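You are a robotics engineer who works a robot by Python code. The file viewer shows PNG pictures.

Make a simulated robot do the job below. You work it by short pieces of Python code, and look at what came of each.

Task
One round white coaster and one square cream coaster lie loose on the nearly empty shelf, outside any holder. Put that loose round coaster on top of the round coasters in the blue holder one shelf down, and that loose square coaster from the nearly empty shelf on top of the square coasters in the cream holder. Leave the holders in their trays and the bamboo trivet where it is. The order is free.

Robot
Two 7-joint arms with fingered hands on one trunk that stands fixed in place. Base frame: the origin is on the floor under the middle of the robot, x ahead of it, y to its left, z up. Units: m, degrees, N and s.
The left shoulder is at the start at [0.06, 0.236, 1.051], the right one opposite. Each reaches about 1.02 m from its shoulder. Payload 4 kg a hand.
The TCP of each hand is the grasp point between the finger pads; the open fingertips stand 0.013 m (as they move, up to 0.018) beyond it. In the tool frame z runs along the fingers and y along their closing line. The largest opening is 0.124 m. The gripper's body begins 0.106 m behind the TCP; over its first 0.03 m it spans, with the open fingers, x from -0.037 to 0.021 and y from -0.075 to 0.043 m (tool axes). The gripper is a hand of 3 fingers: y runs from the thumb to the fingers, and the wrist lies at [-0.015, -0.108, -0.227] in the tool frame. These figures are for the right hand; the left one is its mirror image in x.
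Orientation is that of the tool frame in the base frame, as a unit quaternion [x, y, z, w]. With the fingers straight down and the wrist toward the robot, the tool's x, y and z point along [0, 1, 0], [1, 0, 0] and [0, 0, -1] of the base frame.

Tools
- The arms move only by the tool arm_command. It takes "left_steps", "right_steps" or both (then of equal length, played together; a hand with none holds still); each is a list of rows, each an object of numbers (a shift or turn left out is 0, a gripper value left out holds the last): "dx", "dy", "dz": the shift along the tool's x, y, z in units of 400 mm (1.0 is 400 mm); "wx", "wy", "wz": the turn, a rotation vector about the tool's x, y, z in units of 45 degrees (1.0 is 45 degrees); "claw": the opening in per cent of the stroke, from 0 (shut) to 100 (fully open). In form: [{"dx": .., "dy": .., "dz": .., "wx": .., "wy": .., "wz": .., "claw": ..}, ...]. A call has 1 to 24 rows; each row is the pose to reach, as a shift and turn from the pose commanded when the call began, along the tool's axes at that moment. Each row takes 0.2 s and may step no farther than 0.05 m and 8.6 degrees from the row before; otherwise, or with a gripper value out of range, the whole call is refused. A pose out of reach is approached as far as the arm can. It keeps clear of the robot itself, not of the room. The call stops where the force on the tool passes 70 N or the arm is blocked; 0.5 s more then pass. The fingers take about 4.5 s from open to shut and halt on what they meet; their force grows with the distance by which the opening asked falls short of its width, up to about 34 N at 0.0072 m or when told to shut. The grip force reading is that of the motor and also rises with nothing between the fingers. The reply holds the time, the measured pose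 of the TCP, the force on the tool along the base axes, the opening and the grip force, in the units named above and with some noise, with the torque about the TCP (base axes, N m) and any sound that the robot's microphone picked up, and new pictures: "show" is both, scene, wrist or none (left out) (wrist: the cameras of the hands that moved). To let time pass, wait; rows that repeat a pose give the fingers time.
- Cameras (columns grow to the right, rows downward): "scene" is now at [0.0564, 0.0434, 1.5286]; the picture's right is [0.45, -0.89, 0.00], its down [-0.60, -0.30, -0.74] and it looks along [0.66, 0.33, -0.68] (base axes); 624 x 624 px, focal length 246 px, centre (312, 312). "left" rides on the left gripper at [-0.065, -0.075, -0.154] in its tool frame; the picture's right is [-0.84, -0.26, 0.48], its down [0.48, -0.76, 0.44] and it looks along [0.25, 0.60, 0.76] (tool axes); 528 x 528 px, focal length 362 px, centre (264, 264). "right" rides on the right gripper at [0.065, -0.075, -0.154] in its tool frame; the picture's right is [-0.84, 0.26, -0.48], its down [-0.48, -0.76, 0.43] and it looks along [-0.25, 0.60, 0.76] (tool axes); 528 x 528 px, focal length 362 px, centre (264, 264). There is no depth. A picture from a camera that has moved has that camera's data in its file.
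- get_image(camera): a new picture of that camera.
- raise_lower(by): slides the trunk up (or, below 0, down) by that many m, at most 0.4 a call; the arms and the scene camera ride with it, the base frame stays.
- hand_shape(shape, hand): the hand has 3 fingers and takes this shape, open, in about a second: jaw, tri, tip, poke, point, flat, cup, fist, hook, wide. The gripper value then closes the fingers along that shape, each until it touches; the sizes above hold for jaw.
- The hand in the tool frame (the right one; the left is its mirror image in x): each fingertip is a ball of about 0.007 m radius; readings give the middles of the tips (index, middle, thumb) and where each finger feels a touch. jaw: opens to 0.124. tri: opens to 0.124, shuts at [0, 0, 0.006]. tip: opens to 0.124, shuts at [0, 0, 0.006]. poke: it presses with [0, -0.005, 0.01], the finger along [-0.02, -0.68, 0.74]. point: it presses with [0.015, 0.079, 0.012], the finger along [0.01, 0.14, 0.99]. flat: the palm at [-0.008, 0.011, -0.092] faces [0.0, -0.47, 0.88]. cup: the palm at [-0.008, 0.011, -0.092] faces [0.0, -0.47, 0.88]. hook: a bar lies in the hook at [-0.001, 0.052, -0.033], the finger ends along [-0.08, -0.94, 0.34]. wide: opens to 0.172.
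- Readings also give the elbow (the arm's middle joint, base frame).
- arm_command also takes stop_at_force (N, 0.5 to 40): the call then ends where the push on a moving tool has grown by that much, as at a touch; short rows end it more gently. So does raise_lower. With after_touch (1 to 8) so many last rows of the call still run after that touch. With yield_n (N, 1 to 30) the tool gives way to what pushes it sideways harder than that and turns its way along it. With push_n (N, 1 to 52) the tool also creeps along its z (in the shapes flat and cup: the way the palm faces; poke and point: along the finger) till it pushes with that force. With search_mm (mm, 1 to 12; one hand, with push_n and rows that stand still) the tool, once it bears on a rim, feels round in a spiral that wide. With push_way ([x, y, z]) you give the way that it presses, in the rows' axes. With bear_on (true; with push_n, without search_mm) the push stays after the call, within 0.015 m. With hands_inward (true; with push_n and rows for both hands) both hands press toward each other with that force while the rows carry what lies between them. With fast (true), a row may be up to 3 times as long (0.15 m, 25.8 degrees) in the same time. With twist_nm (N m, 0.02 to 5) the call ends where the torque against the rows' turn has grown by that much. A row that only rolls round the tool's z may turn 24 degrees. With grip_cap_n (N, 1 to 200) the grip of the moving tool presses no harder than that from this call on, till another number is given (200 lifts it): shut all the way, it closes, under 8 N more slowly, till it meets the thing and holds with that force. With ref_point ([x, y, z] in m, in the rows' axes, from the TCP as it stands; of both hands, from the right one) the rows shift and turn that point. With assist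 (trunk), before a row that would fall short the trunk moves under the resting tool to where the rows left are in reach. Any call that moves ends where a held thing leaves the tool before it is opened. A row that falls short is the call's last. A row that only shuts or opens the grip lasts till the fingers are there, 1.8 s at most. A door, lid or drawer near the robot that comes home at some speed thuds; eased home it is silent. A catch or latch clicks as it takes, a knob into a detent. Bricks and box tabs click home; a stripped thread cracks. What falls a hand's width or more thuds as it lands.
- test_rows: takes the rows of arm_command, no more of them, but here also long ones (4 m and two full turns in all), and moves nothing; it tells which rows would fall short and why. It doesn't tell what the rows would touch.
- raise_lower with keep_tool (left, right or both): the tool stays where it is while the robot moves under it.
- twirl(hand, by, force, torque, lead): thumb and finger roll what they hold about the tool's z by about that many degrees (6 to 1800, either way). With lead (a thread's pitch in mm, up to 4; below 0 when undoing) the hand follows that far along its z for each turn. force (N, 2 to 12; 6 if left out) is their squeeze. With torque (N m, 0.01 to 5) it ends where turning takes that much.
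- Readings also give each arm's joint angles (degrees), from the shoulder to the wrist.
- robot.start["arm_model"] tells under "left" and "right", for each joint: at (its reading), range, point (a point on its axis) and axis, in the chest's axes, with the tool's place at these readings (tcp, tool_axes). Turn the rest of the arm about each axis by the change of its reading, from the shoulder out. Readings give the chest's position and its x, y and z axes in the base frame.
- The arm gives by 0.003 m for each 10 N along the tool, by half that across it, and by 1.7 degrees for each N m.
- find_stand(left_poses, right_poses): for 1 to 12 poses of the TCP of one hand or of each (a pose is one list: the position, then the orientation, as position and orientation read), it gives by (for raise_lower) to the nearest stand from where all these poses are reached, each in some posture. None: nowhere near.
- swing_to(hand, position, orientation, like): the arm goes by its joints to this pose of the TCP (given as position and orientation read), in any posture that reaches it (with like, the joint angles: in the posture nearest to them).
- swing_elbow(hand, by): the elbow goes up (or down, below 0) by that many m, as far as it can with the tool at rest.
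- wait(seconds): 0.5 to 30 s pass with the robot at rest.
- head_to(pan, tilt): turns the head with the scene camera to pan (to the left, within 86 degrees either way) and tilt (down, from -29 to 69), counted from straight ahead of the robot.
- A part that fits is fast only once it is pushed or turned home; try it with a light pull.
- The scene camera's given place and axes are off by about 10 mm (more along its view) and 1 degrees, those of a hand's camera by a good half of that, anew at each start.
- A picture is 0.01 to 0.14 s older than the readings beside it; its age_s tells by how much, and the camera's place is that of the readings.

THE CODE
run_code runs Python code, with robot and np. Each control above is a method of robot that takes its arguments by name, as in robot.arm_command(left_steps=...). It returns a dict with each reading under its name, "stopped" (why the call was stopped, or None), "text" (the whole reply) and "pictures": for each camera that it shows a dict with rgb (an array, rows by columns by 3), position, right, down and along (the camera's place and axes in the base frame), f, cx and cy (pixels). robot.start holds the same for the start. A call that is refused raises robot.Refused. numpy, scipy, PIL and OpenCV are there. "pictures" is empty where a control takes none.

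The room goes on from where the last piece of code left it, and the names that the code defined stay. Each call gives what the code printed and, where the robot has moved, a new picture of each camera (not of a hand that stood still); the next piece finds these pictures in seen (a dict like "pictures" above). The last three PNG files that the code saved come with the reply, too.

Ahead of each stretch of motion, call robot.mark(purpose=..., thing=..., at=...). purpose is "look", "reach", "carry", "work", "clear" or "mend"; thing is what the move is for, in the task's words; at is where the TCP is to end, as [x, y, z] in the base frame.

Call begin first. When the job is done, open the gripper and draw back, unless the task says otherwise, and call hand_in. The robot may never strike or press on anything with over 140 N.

Request:
begin()

```text
The code runs in /workdir/runs/start0.
time: 0.0
left_position: [0.5699, 0.4769, 1.1563]
left_orientation: [0.707, 0.708, -0.001, 0.0]
left_wrist_force: [0.3, -0.1, -0.2]
left_wrist_torque: [-0.01, -0.03, 0.01]
left_opening: 0.1236
left_gripper_force: 0.1
left_shape: jaw
left_fingertips: [[-0.0085, 0.0693, 0.0054], [0.0091, 0.0694, 0.0044], [-0.0002, -0.0694, 0.0016]]
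left_joint angles: [16.7, 1.0, -0.7, 94.5, -6.7, 43.5, -21.1]
left_elbow: [0.1036, 0.3859, 1.4232]
right_position: [0.5144, -0.0852, 1.2155]
right_orientation: [0.707, 0.707, -0.001, 0.0]
right_wrist_force: [0.1, 0.5, 0.1]
right_wrist_torque: [0.02, 0.0, -0.01]
right_opening: 0.1237
right_gripper_force: 0.1
right_shape: jaw
right_fingertips: [[0.0081, 0.0686, 0.0051], [-0.0094, 0.0696, 0.005], [-0.0002, -0.0687, 0.0019]]
right_joint angles: [-33.3, 3.9, 4.0, 103.4, -43.3, 58.6, 49.2]
right_elbow: [0.1135, -0.3346, 1.4377]
trunk travel left (down, up): [-0.414, 0.176]
chest position: [0.0014, 0.0009, 1.0517]
chest axes: [[1.0, -0.0002, -0.0012], [0.0002, 1.0, -0.0006], [0.0012, 0.0006, 1.0]]
head pan, tilt: [26.7, 42.4]
at 0 s; pictures: scene, right, left
```

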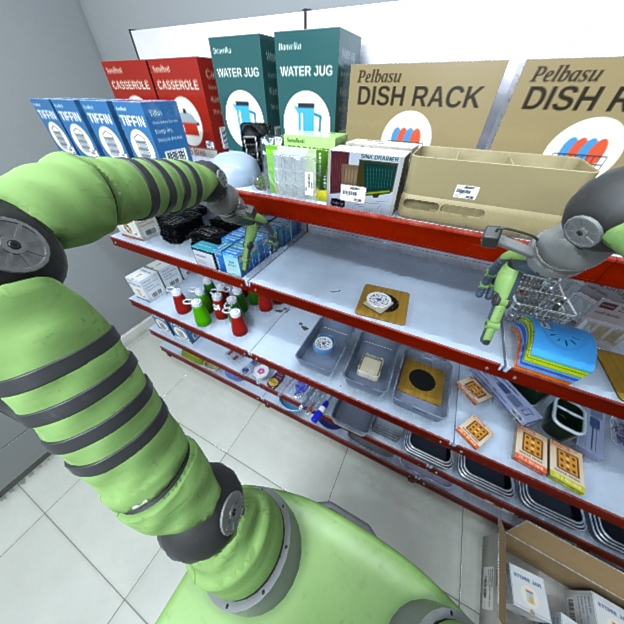

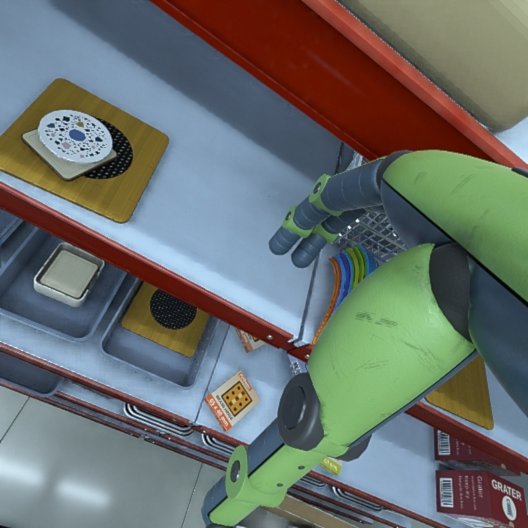

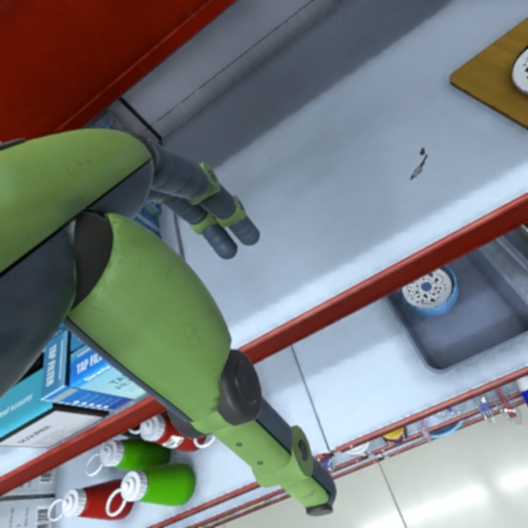

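```python
from PIL import Image
import cv2, pickle
S=robot.start
print(S.keys())
for k,p in S['pictures'].items():
    print(k,{a:(np.round(b,4).tolist() if a!='rgb' else b.shape) for a,b in p.items()})
print(S['arm_model'])
def crop(p,x0,y0,x1,y1,s,name):
    im=Image.fromarray(p['rgb'][y0:y1,x0:x1]).resize(((x1-x0)*s,(y1-y0)*s),Image.BICUBIC); im.save(name)
P0=S['pictures']
crop(P0['scene'],280,260,480,440,5,'a.png')
crop(P0['right'],0,60,240,400,4,'b.png')
crop(P0['left'],348,0,528,400,3,'c.png')
```

```text
dict_keys(['stopped', 'text', 'time', 'left_position', 'left_orientation', 'left_wrist_force', 'left_wrist_torque', 'left_opening', 'left_gripper_force', 'left_shape', 'left_fingertips', 'left_joint angles', 'left_elbow', 'right_position', 'right_orientation', 'right_wrist_force', 'right_wrist_torque', 'right_opening', 'right_gripper_force', 'right_shape', 'right_fingertips', 'right_joint angles', 'right_elbow', 'trunk travel left (down, up)', 'chest position', 'chest axes', 'head pan, tilt', 'pictures', 'arm_model'])
scene {'position': [0.0564, 0.0434, 1.5286], 'right': [0.4495, -0.8933, 0.0], 'down': [-0.6034, -0.3036, -0.7374], 'along': [0.6587, 0.3314, -0.6755], 'f': 246.5, 'cx': 312.0, 'cy': 312.0, 'age_s': 0.027, 'rgb': (624, 624, 3)}
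right {'position': [0.4382, -0.0191, 1.3693], 'right': [0.2586, -0.8363, 0.4834], 'down': [-0.7598, -0.4852, -0.4329], 'along': [0.5966, -0.2554, -0.7609], 'f': 362.3, 'cx': 264.0, 'cy': 264.0, 'age_s': 0.02, 'rgb': (528, 528, 3)}
left {'position': [0.4935, 0.4121, 1.3105], 'right': [-0.2586, -0.8371, -0.4821], 'down': [-0.7594, 0.4847, -0.4342], 'along': [0.5971, 0.2538, -0.761], 'f': 362.3, 'cx': 264.0, 'cy': 264.0, 'age_s': 0.019, 'rgb': (528, 528, 3)}
{'left': {'at': [16.74, 1.02, -0.71, 94.48, -6.72, 43.52, -21.08], 'range': [[-129.0, 129.0], [-84.0, 118.0], [-147.0, 147.0], [2.0, 147.0], [-164.0, 164.0], [-115.0, 115.0], [-172.0, 172.0]], 'point': [[0.0589, 0.176, -0.1612], [0.0587, 0.2349, 0.0005], [0.0606, 0.2763, 0.1124], [0.1024, 0.3837, 0.3687], [0.2189, 0.4276, 0.3823], [0.4588, 0.4902, 0.3341], [0.501, 0.4902, 0.2783]], 'axis': [[-0.0012, 0.3423, 0.9396], [-0.2877, 0.8998, -0.3282], [-0.0158, -0.3471, -0.9377], [-0.2995, 0.8964, -0.3267], [-0.9499, -0.2477, 0.1909], [-0.2869, 0.9332, -0.2163], [-0.603, -0.0005, 0.7977]], 'slides': [False, False, False, False, False, False, False], 'tcp': [0.5667, 0.4752, 0.1076], 'tool_axes': [[0.0001, 1.0, 0.0007], [1.0, -0.0001, 0.0015], [0.0015, 0.0007, -1.0]]}, 'right': {'at': [-33.34, 3.88, 4.0, 103.36, -43.28, 58.63, 49.15], 'range': [[-129.0, 129.0], [-84.0, 118.0], [-147.0, 147.0], [2.0, 147.0], [-164.0, 164.0], [-115.0, 115.0], [-172.0, 172.0]], 'point': [[0.0589, -0.1771, -0.1614], [0.0587, -0.2362, 0.0002], [0.0653, -0.273, 0.1135], [0.1119, -0.3354, 0.3836], [0.2114, -0.2649, 0.4119], [0.403, -0.1016, 0.3922], [0.4452, -0.1015, 0.3363]], 'axis': [[0.0012, 0.3435, -0.9392], [-0.5499, 0.7846, 0.2863], [0.0554, -0.3078, 0.9499], [-0.6067, 0.7452, 0.2768], [0.7588, 0.6467, -0.0781], [-0.6043, 0.6541, -0.4551], [0.6027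, 0.0015, -0.798]], 'slides': [False, False, False, False, False, False, False], 'tcp': [0.5108, -0.0861, 0.1656], 'tool_axes': [[-0.0009, 1.0, 0.0012], [1.0, 0.0009, 0.001], [0.001, 0.0013, -1.0]]}}
at 0 s; pictures: a.png, b.png, c.png
```

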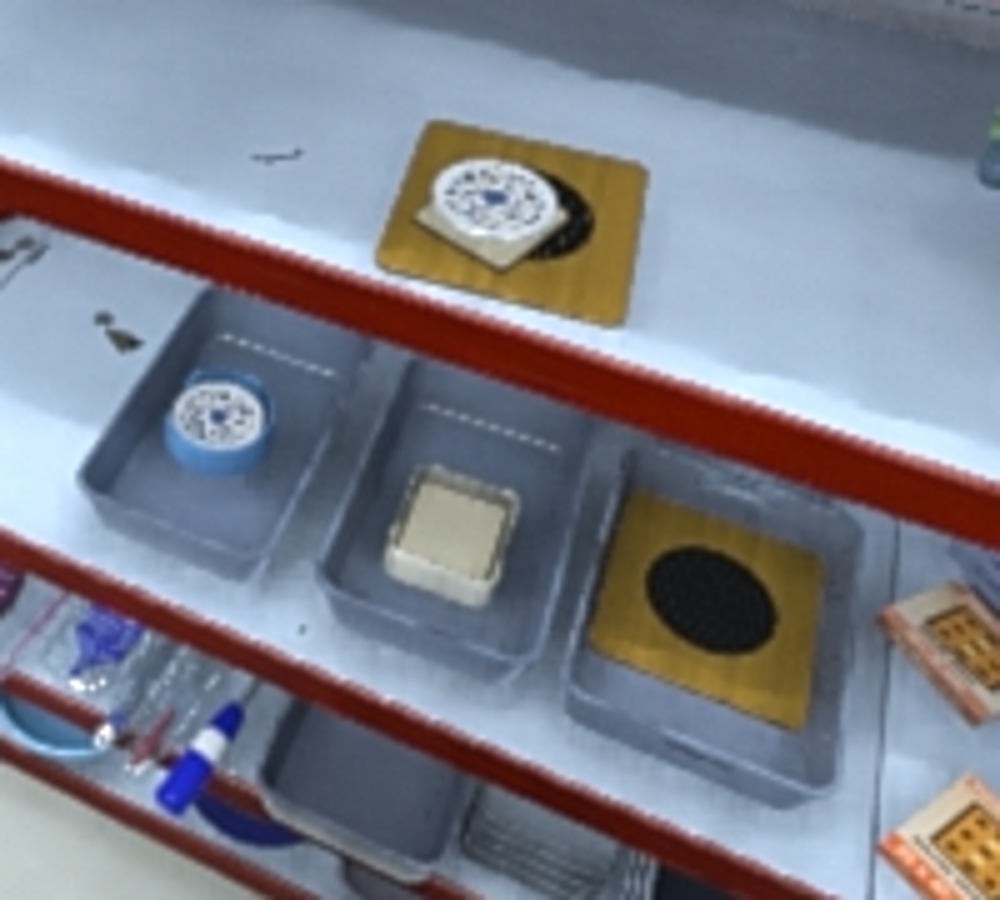

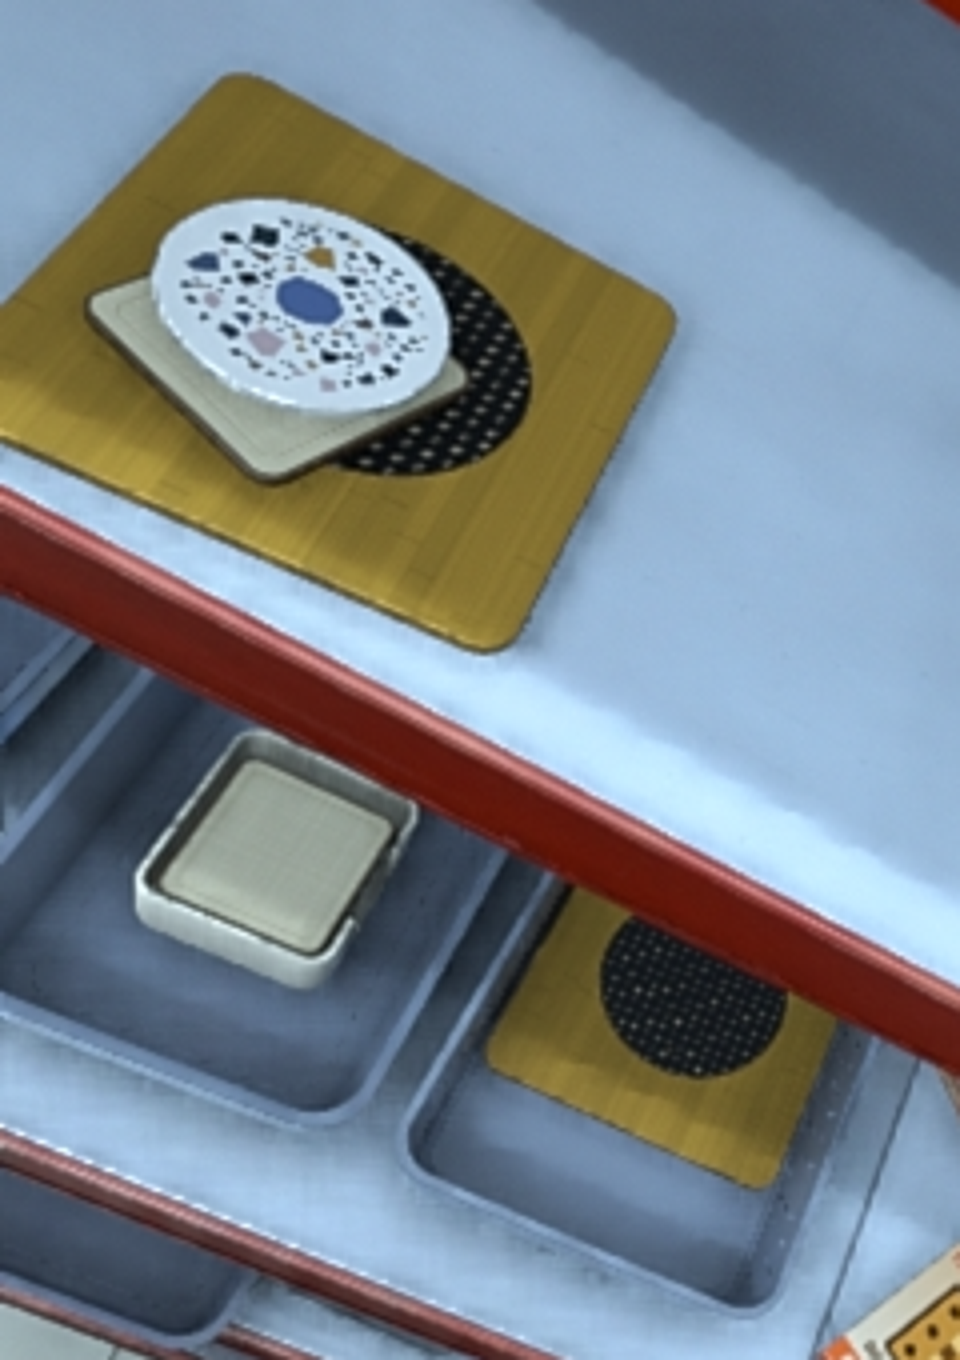

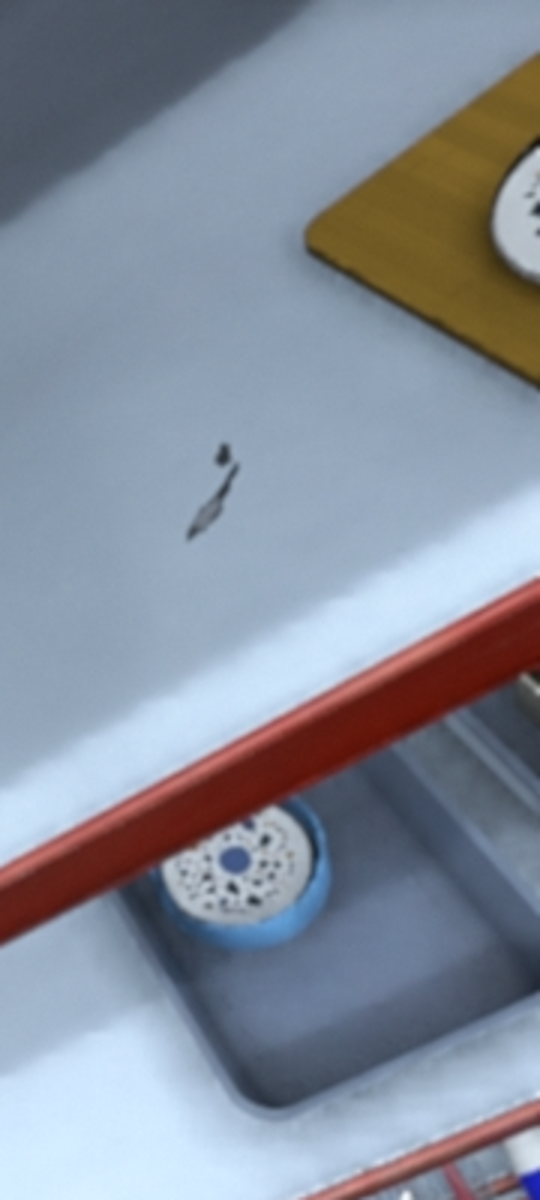

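```python
from scipy.spatial.transform import Rotation as Rot
np.set_printoptions(precision=4,suppress=True,linewidth=160)
def ray(p,u,v):
    d=np.array(p['along'])+np.array(p['right'])*(u-p['cx'])/p['f']+np.array(p['down'])*(v-p['cy'])/p['f']
    return np.array(p['position'],float),d/np.linalg.norm(d)
def tri(*obs):
    A=np.zeros((3,3));b=np.zeros(3);rs=[]
    for p,u,v in obs:
        o,d=ray(p,u,v);M=np.eye(3)-np.outer(d,d);A+=M;b+=M@o;rs.append((o,M))
    x=np.linalg.solve(A,b)
    return x,[round(float(np.linalg.norm(M@(x-o))),4) for o,M in rs]
def onz(p,u,v,z):
    o,d=ray(p,u,v);return o+d*(z-o[2])/d[2]
def proj(p,X):
    X=np.asarray(X,float)-np.array(p['position'])
    z=X@np.array(p['along'])
    return np.stack([p['cx']+p['f']*(X@np.array(p['right']))/z,p['cy']+p['f']*(X@np.array(p['down']))/z],-1)
sc,rc,lc=P0['scene'],P0['right'],P0['left']
A=lambda x,y:(sc,280+x/5,260+y/5)
B=lambda x,y:(rc,x/4,60+y/4)
C=lambda x,y:(lc,348+x/3,y/3)
print('round ctr',tri(A(495,197),B(309,300)))
print('sq front corner',tri(A(503,268),B(266,478)))
print('sq left corner',tri(A(416,216),B(86,301)))
print('sq right corner',tri(A(570,215),B(468,378)))
print('trivet back left',tri(A(432,120),B(234,68),C(302,237)))
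print('trivet back right',tri(A(650,165),B(682,309)))
print('trivet front right',tri(A(624,327),B(503,660)))
print('blue ctr',tri(A(218,415),C(235,860)))
print('scratch',tri(A(253,158),C(188,540)))
print('cream ctr',tri(A(453,525),B(275,855)))
print('lower trivet FL',tri(A(587,645),B(484,1063)))
print('lower trivet FR',tri(A(803,730),B(770,1194)))
im=Image.fromarray(sc['rgb']).resize((1560,1560),Image.BICUBIC);im.save('a.png')
im=Image.fromarray(rc['rgb']).resize((1056,1056),Image.BICUBIC);im.save('b.png')
im=Image.fromarray(lc['rgb']).resize((1056,1056),Image.BICUBIC);im.save('c.png')
```

```text
round ctr (array([0.778 , 0.1395, 0.9668]), [0.0056, 0.0056])
sq front corner (array([0.7168, 0.1158, 0.9571]), [0.0054, 0.0054])
sq left corner (array([0.7367, 0.1842, 0.9627]), [0.0051, 0.0051])
sq right corner (array([0.7864, 0.0881, 0.9639]), [0.0066, 0.0066])
trivet back left (array([0.8783, 0.2185, 0.9471]), [0.0097, 0.0068, 0.007])
trivet back right (array([0.8736, 0.0478, 0.9618]), [0.0064, 0.0064])
trivet front right (array([0.7101, 0.0307, 0.9435]), [0.0054, 0.0054])
blue ctr (array([0.8025, 0.3494, 0.5855]), [0.0047, 0.0047])
scratch (array([0.7884, 0.3258, 0.9274]), [0.0039, 0.0039])
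cream ctr (array([0.753 , 0.1076, 0.6189]), [0.0059, 0.0059])
lower trivet FL (array([ 0.7234, -0.0298,  0.565 ]), [0.0045, 0.0045])
lower trivet FR (array([ 0.7284, -0.2054,  0.559 ]), [0.0049, 0.0049])
at 0 s; pictures: a.png, b.png, c.png
```

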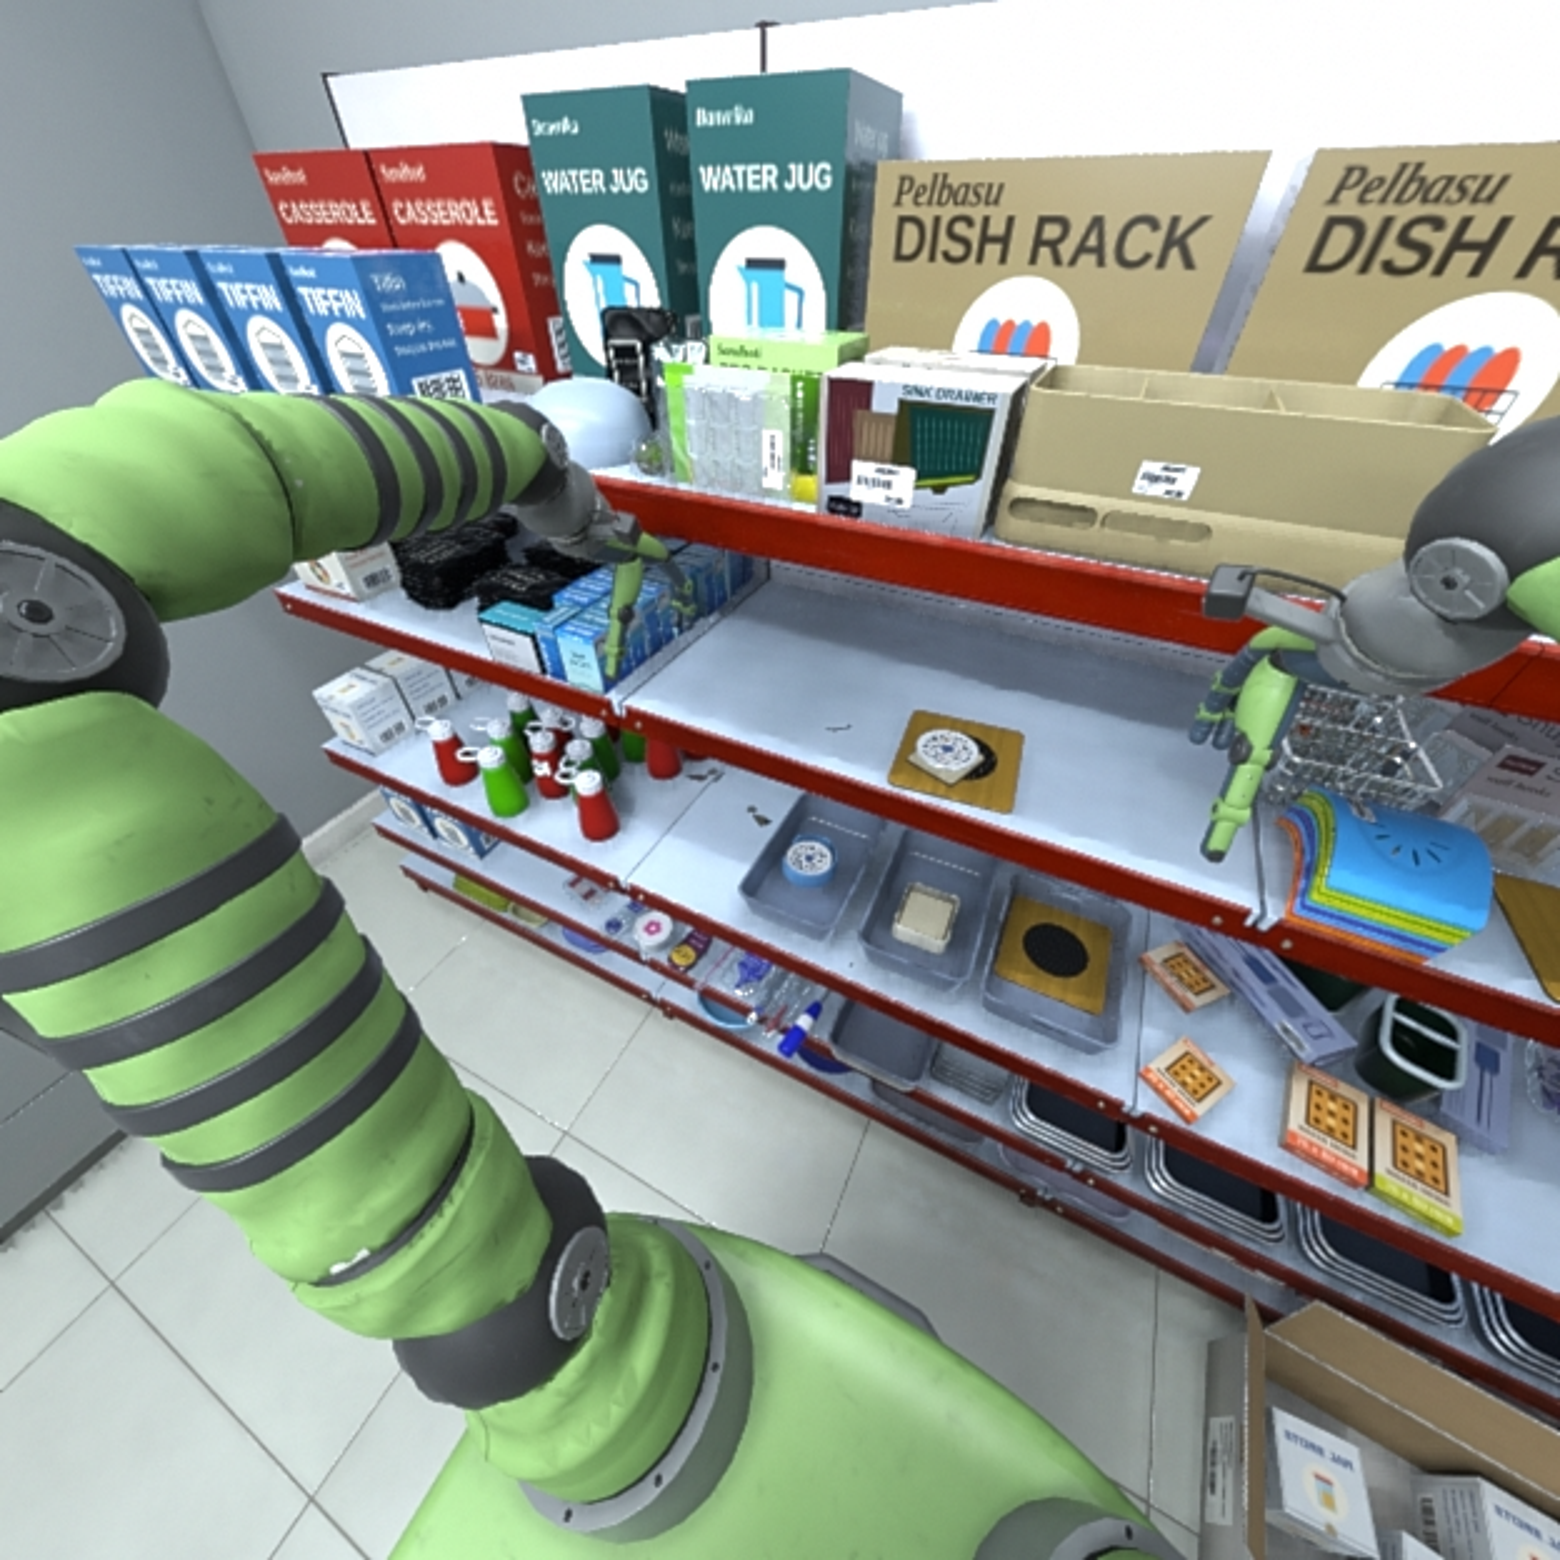

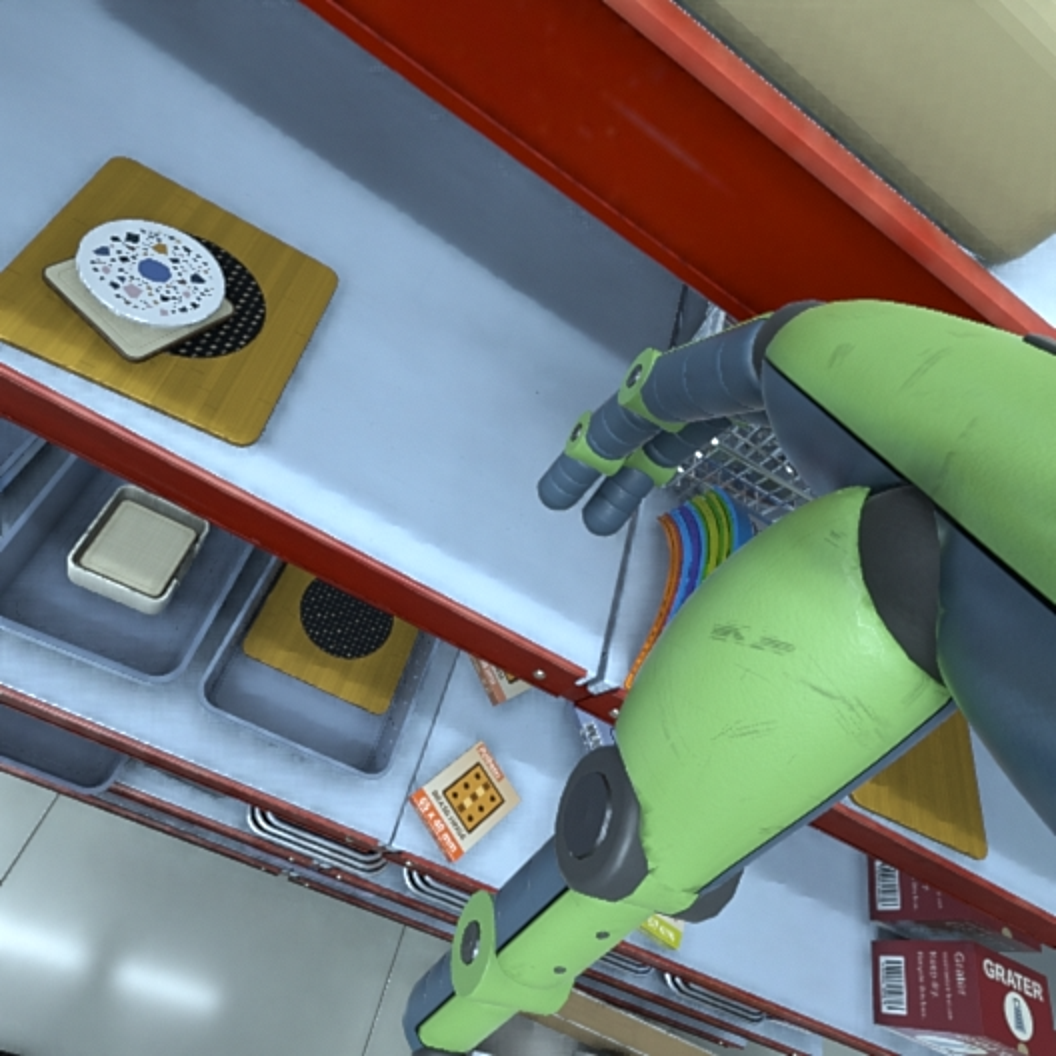

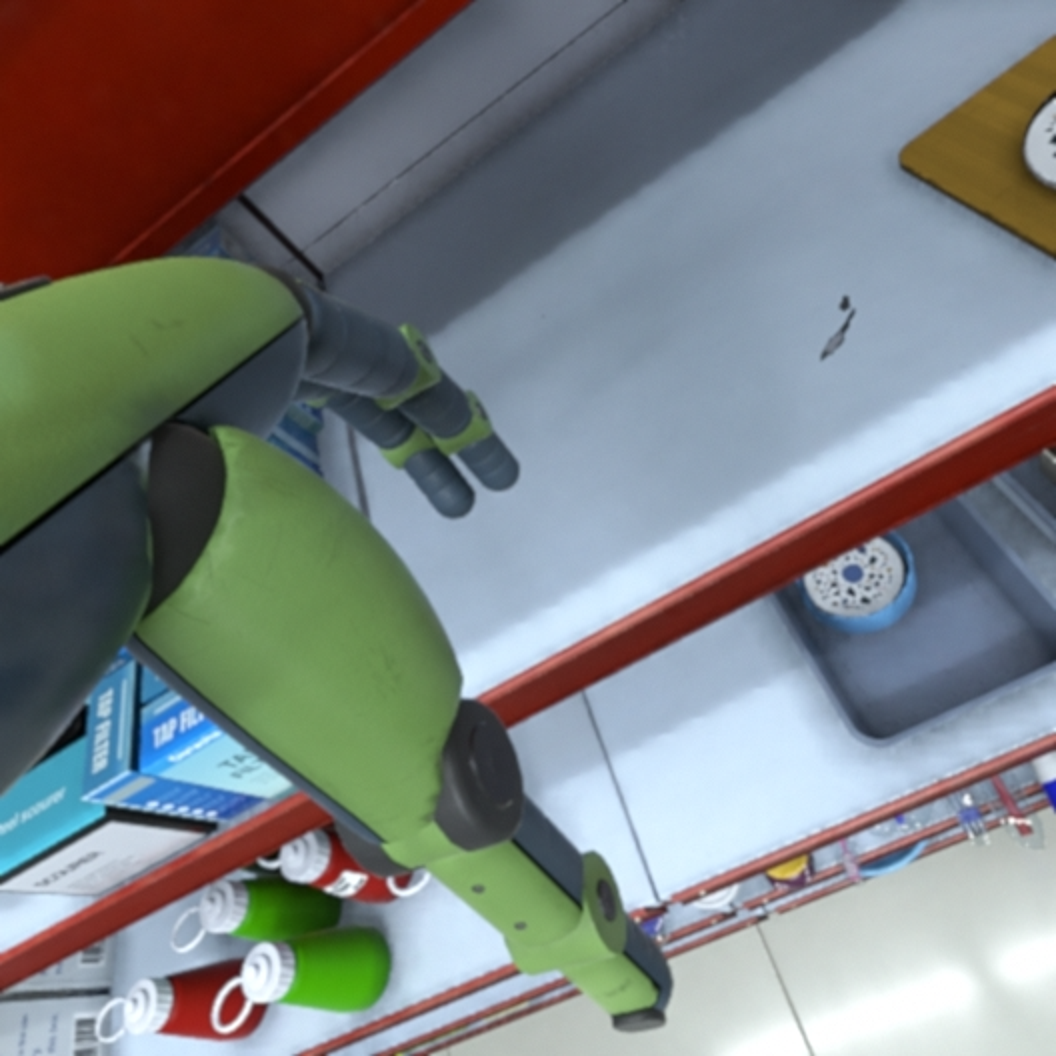

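```python
def plane(p,a,b):
    o,d1=ray(p,*a);_,d2=ray(p,*b);n=np.cross(d1,d2);n/=np.linalg.norm(n);return n,n@o
def line_at(pls,y):
    A_=np.array([[n[0],n[2]] for n,c in pls]);b=np.array([c-n[1]*y for n,c in pls])
    return np.linalg.lstsq(A_,b,rcond=None)[0]
def redmask(p):
    r=p['rgb'].astype(float);return (r[...,0]>1.5*r[...,1])&(r[...,0]>1.5*r[...,2])&(r[...,0]>40)
for nm,p,cols in (('sc',sc,[260,290,320,350,380,410,440,470]),('rc',rc,[5,50,100,150,200,250,300,350,400,450]),('lc',lc,[10,60,110,160,210,260,310,360,410,460,520])):
    m=redmask(p)
    for c in cols:
        v=np.flatnonzero(np.diff(np.r_[0,m[:,c].astype(int),0]))
        print(nm,c,[(int(a),int(b)) for a,b in v.reshape(-1,2) if b-a>2])
```

```text
sc 260 [(194, 214), (286, 310), (358, 363)]
sc 290 [(200, 220), (296, 305), (371, 376), (399, 402), (414, 417)]
sc 320 [(205, 226), (306, 315), (385, 390), (429, 432)]
sc 350 [(210, 232), (316, 326), (398, 404), (444, 448)]
sc 380 [(215, 239), (325, 336), (411, 417), (443, 447), (460, 463)]
sc 410 [(139, 142), (221, 245), (335, 347), (425, 431), (457, 462), (475, 478)]
sc 440 [(226, 251), (345, 357), (472, 476), (490, 494)]
sc 470 [(232, 257), (355, 367), (441, 444), (451, 460), (486, 492), (505, 510)]
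rc 5 [(185, 210)]
rc 50 [(209, 234), (368, 371)]
rc 100 [(238, 259), (387, 392)]
rc 150 [(261, 285), (406, 412)]
rc 200 [(0, 38), (287, 310), (427, 432), (448, 451)]
rc 250 [(0, 74), (314, 335)]
rc 300 [(0, 111), (347, 359)]
rc 350 [(14, 147), (488, 493)]
rc 400 [(56, 151)]
rc 450 [(99, 151), (418, 437), (472, 476), (509, 512)]
lc 10 [(0, 141), (472, 490)]
lc 60 [(0, 132), (445, 464)]
lc 110 [(0, 104), (418, 438), (483, 494), (505, 511)]
lc 160 [(0, 63), (404, 414), (438, 444), (523, 528)]
lc 210 [(0, 22), (502, 506)]
lc 260 [(338, 360)]
lc 310 [(311, 334)]
lc 360 [(283, 308), (439, 443)]
lc 410 [(257, 282), (418, 423)]
lc 460 [(230, 257)]
lc 520 [(197, 226), (371, 376)]
at 0 s; pictures: none, as the robot has not moved
```

```python
E={
'top shelf rail top':[plane(sc,(260.5,193),(470.5,231)),plane(rc,(336,0),(528,166))],
'top shelf rail bottom':[plane(sc,(260.5,214),(470.5,257)),plane(rc,(200.5,38),(350.5,147)),plane(lc,(110.5,104),(210.5,22))],
'mid rail top':[plane(sc,(290.5,295.5),(470.5,354.5)),plane(rc,(5.5,184),(250.5,313)),plane(lc,(260.5,336),(520.5,195))],
'mid rail bottom':[plane(sc,(290.5,305),(470.5,367)),plane(rc,(5.5,210),(250.5,335)),plane(lc,(260.5,360),(520.5,226))],
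'low rail top':[plane(sc,(260.5,357),(470.5,450.5)),plane(rc,(2,343),(190,424)),plane(lc,(360.5,438),(520.5,369.5))],
}
for k,pl in E.items():
    print(k,[line_at(pl,y) for y in (0,0.2,0.4)])
    if len(pl)==3: print('    ',line_at(pl[:2],0.0),line_at([pl[0],pl[2]],0.4))
```

```text
top shelf rail top [array([0.6097, 1.3196]), array([0.6099, 1.3206]), array([0.61  , 1.3216])]
top shelf rail bottom [array([0.6193, 1.2657]), array([0.6169, 1.2664]), array([0.6144, 1.267 ])]
     [0.6757 1.2361] [0.578  1.2809]
mid rail top [array([0.7152, 0.9016]), array([0.7093, 0.9078]), array([0.7034, 0.914 ])]
     [0.6976 0.9191] [0.7121 0.9063]
mid rail bottom [array([0.6997, 0.8641]), array([0.6955, 0.8696]), array([0.6912, 0.875 ])]
     [0.6863 0.8788] [0.6982 0.8685]
low rail top [array([0.6152, 0.5277]), array([0.6128, 0.5338]), array([0.6104, 0.5398])]
     [0.6021 0.5531] [0.6128 0.5361]
at 0 s; pictures: none, as the robot has not moved
```

```python
from PIL import ImageDraw
def tips(r,h):
    R=Rot.from_quat(r[h+'_orientation']);return np.array(r[h+'_position'])+R.apply(r[h+'_fingertips'])
def view(p,x0,y0,x1,y1,s,pts=(),lines=(),grid=0,rad=None):
    im=Image.fromarray(p['rgb'][y0:y1,x0:x1]).resize((int((x1-x0)*s),int((y1-y0)*s)),Image.BICUBIC);d=ImageDraw.Draw(im)
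    for X in pts:
        u,v=proj(p,X);u=(u-x0)*s;v=(v-y0)*s
        r=3 if rad is None else rad*p['f']/((np.array(X)-p['position'])@p['along'])*s
        d.ellipse([u-r,v-r,u+r,v+r],outline=(255,0,255))
    for L in lines:
        uv=(proj(p,L)-[x0,y0])*s;d.line([tuple(a) for a in uv],fill=(255,0,255))
    if grid:
        for u in range((x0//grid+1)*grid,x1,grid): d.line([((u-x0)*s,0),((u-x0)*s,8)],fill=(255,255,0));d.text(((u-x0)*s+2,8),str(u),fill=(255,255,0))
        for v in range((y0//grid+1)*grid,y1,grid): d.line([(0,(v-y0)*s),(8,(v-y0)*s)],fill=(255,255,0));d.text((10,(v-y0)*s-4),str(v),fill=(255,255,0))
    return im
def hcat(ims):
    W=sum(i.width for i in ims);H=max(i.height for i in ims);o=Image.new('RGB',(W,H));x=0
    for i in ims:o.paste(i,(x,0));x+=i.width
    return o
def avg(cam,n=8):
    ps=[robot.get_image(camera=cam) for _ in range(n)]
    ps=[q['pictures'][cam] for q in ps]
    p=dict(ps[-1]);p['rgb']=np.clip(np.mean([q['rgb'].astype(float) for q in ps],0)+.5,0,255).astype(np.uint8)
    for k in('position','right','down','along'):p[k]=np.mean([q[k] for q in ps],0)
    return p
r=robot.get_image(camera='scene');print(r.keys(),r['text'])
sc=avg('scene');rc=avg('right');lc=avg('left')
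hcat([view(sc,230,200,300,290,8,tips(S,'left'),rad=.007,grid=10),view(sc,460,260,530,350,8,tips(S,'right'),rad=.007,grid=10)]).save('a.png')
hcat([view(rc,250,200,340,290,6,tips(S,'right'),rad=.007,grid=10),view(rc,180,460,270,528,6,tips(S,'right'),rad=.007,grid=10)]).save('b.png')
hcat([view(lc,190,190,280,280,6,tips(S,'left'),rad=.007,grid=10),view(lc,270,450,360,528,6,tips(S,'left'),rad=.007,grid=10)]).save('c.png')
```

```text
dict_keys(['stopped', 'text', 'taken', 'pictures']) taken
at 0 s; pictures: a.png, b.png, c.png
```

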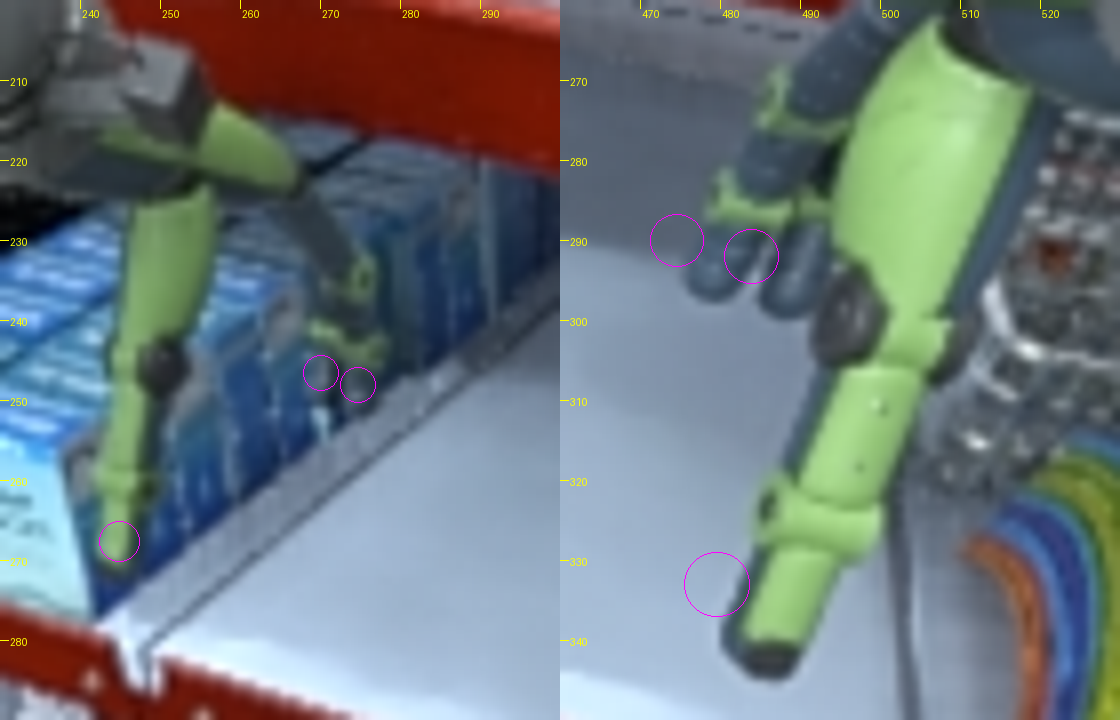

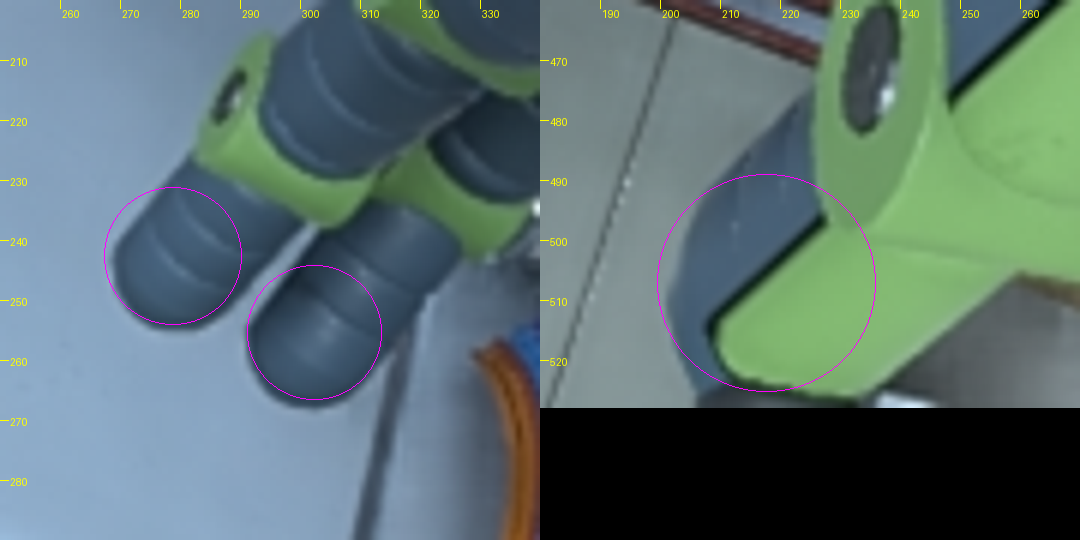

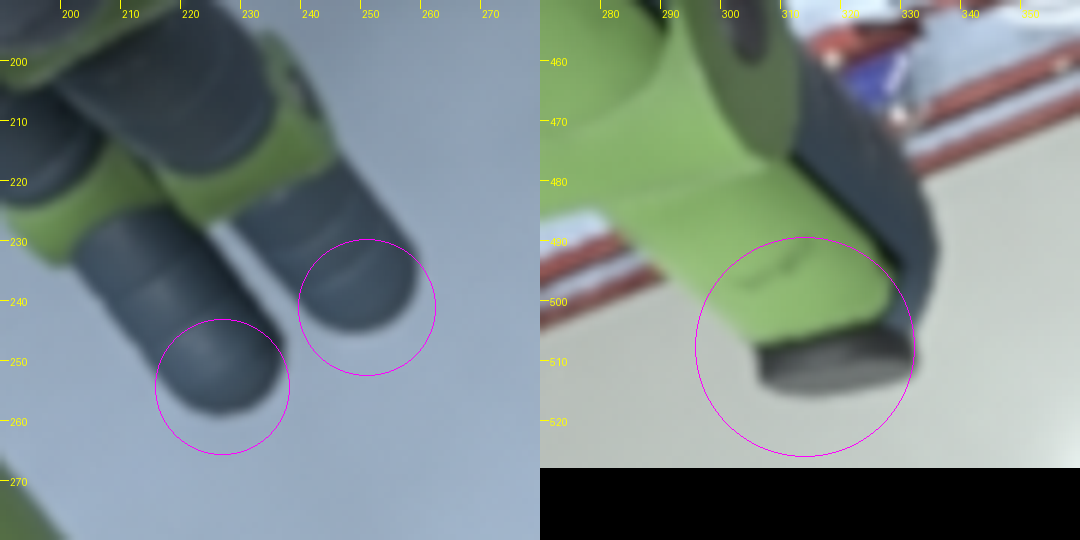

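```python
view(sc,380,330,560,480,8,grid=10).save('a.png')
view(rc,90,270,330,470,6,grid=10).save('b.png')
view(sc,270,270,430,410,9,grid=10).save('c.png')
```

```text
at 0 s; pictures: a.png, b.png, c.png
```

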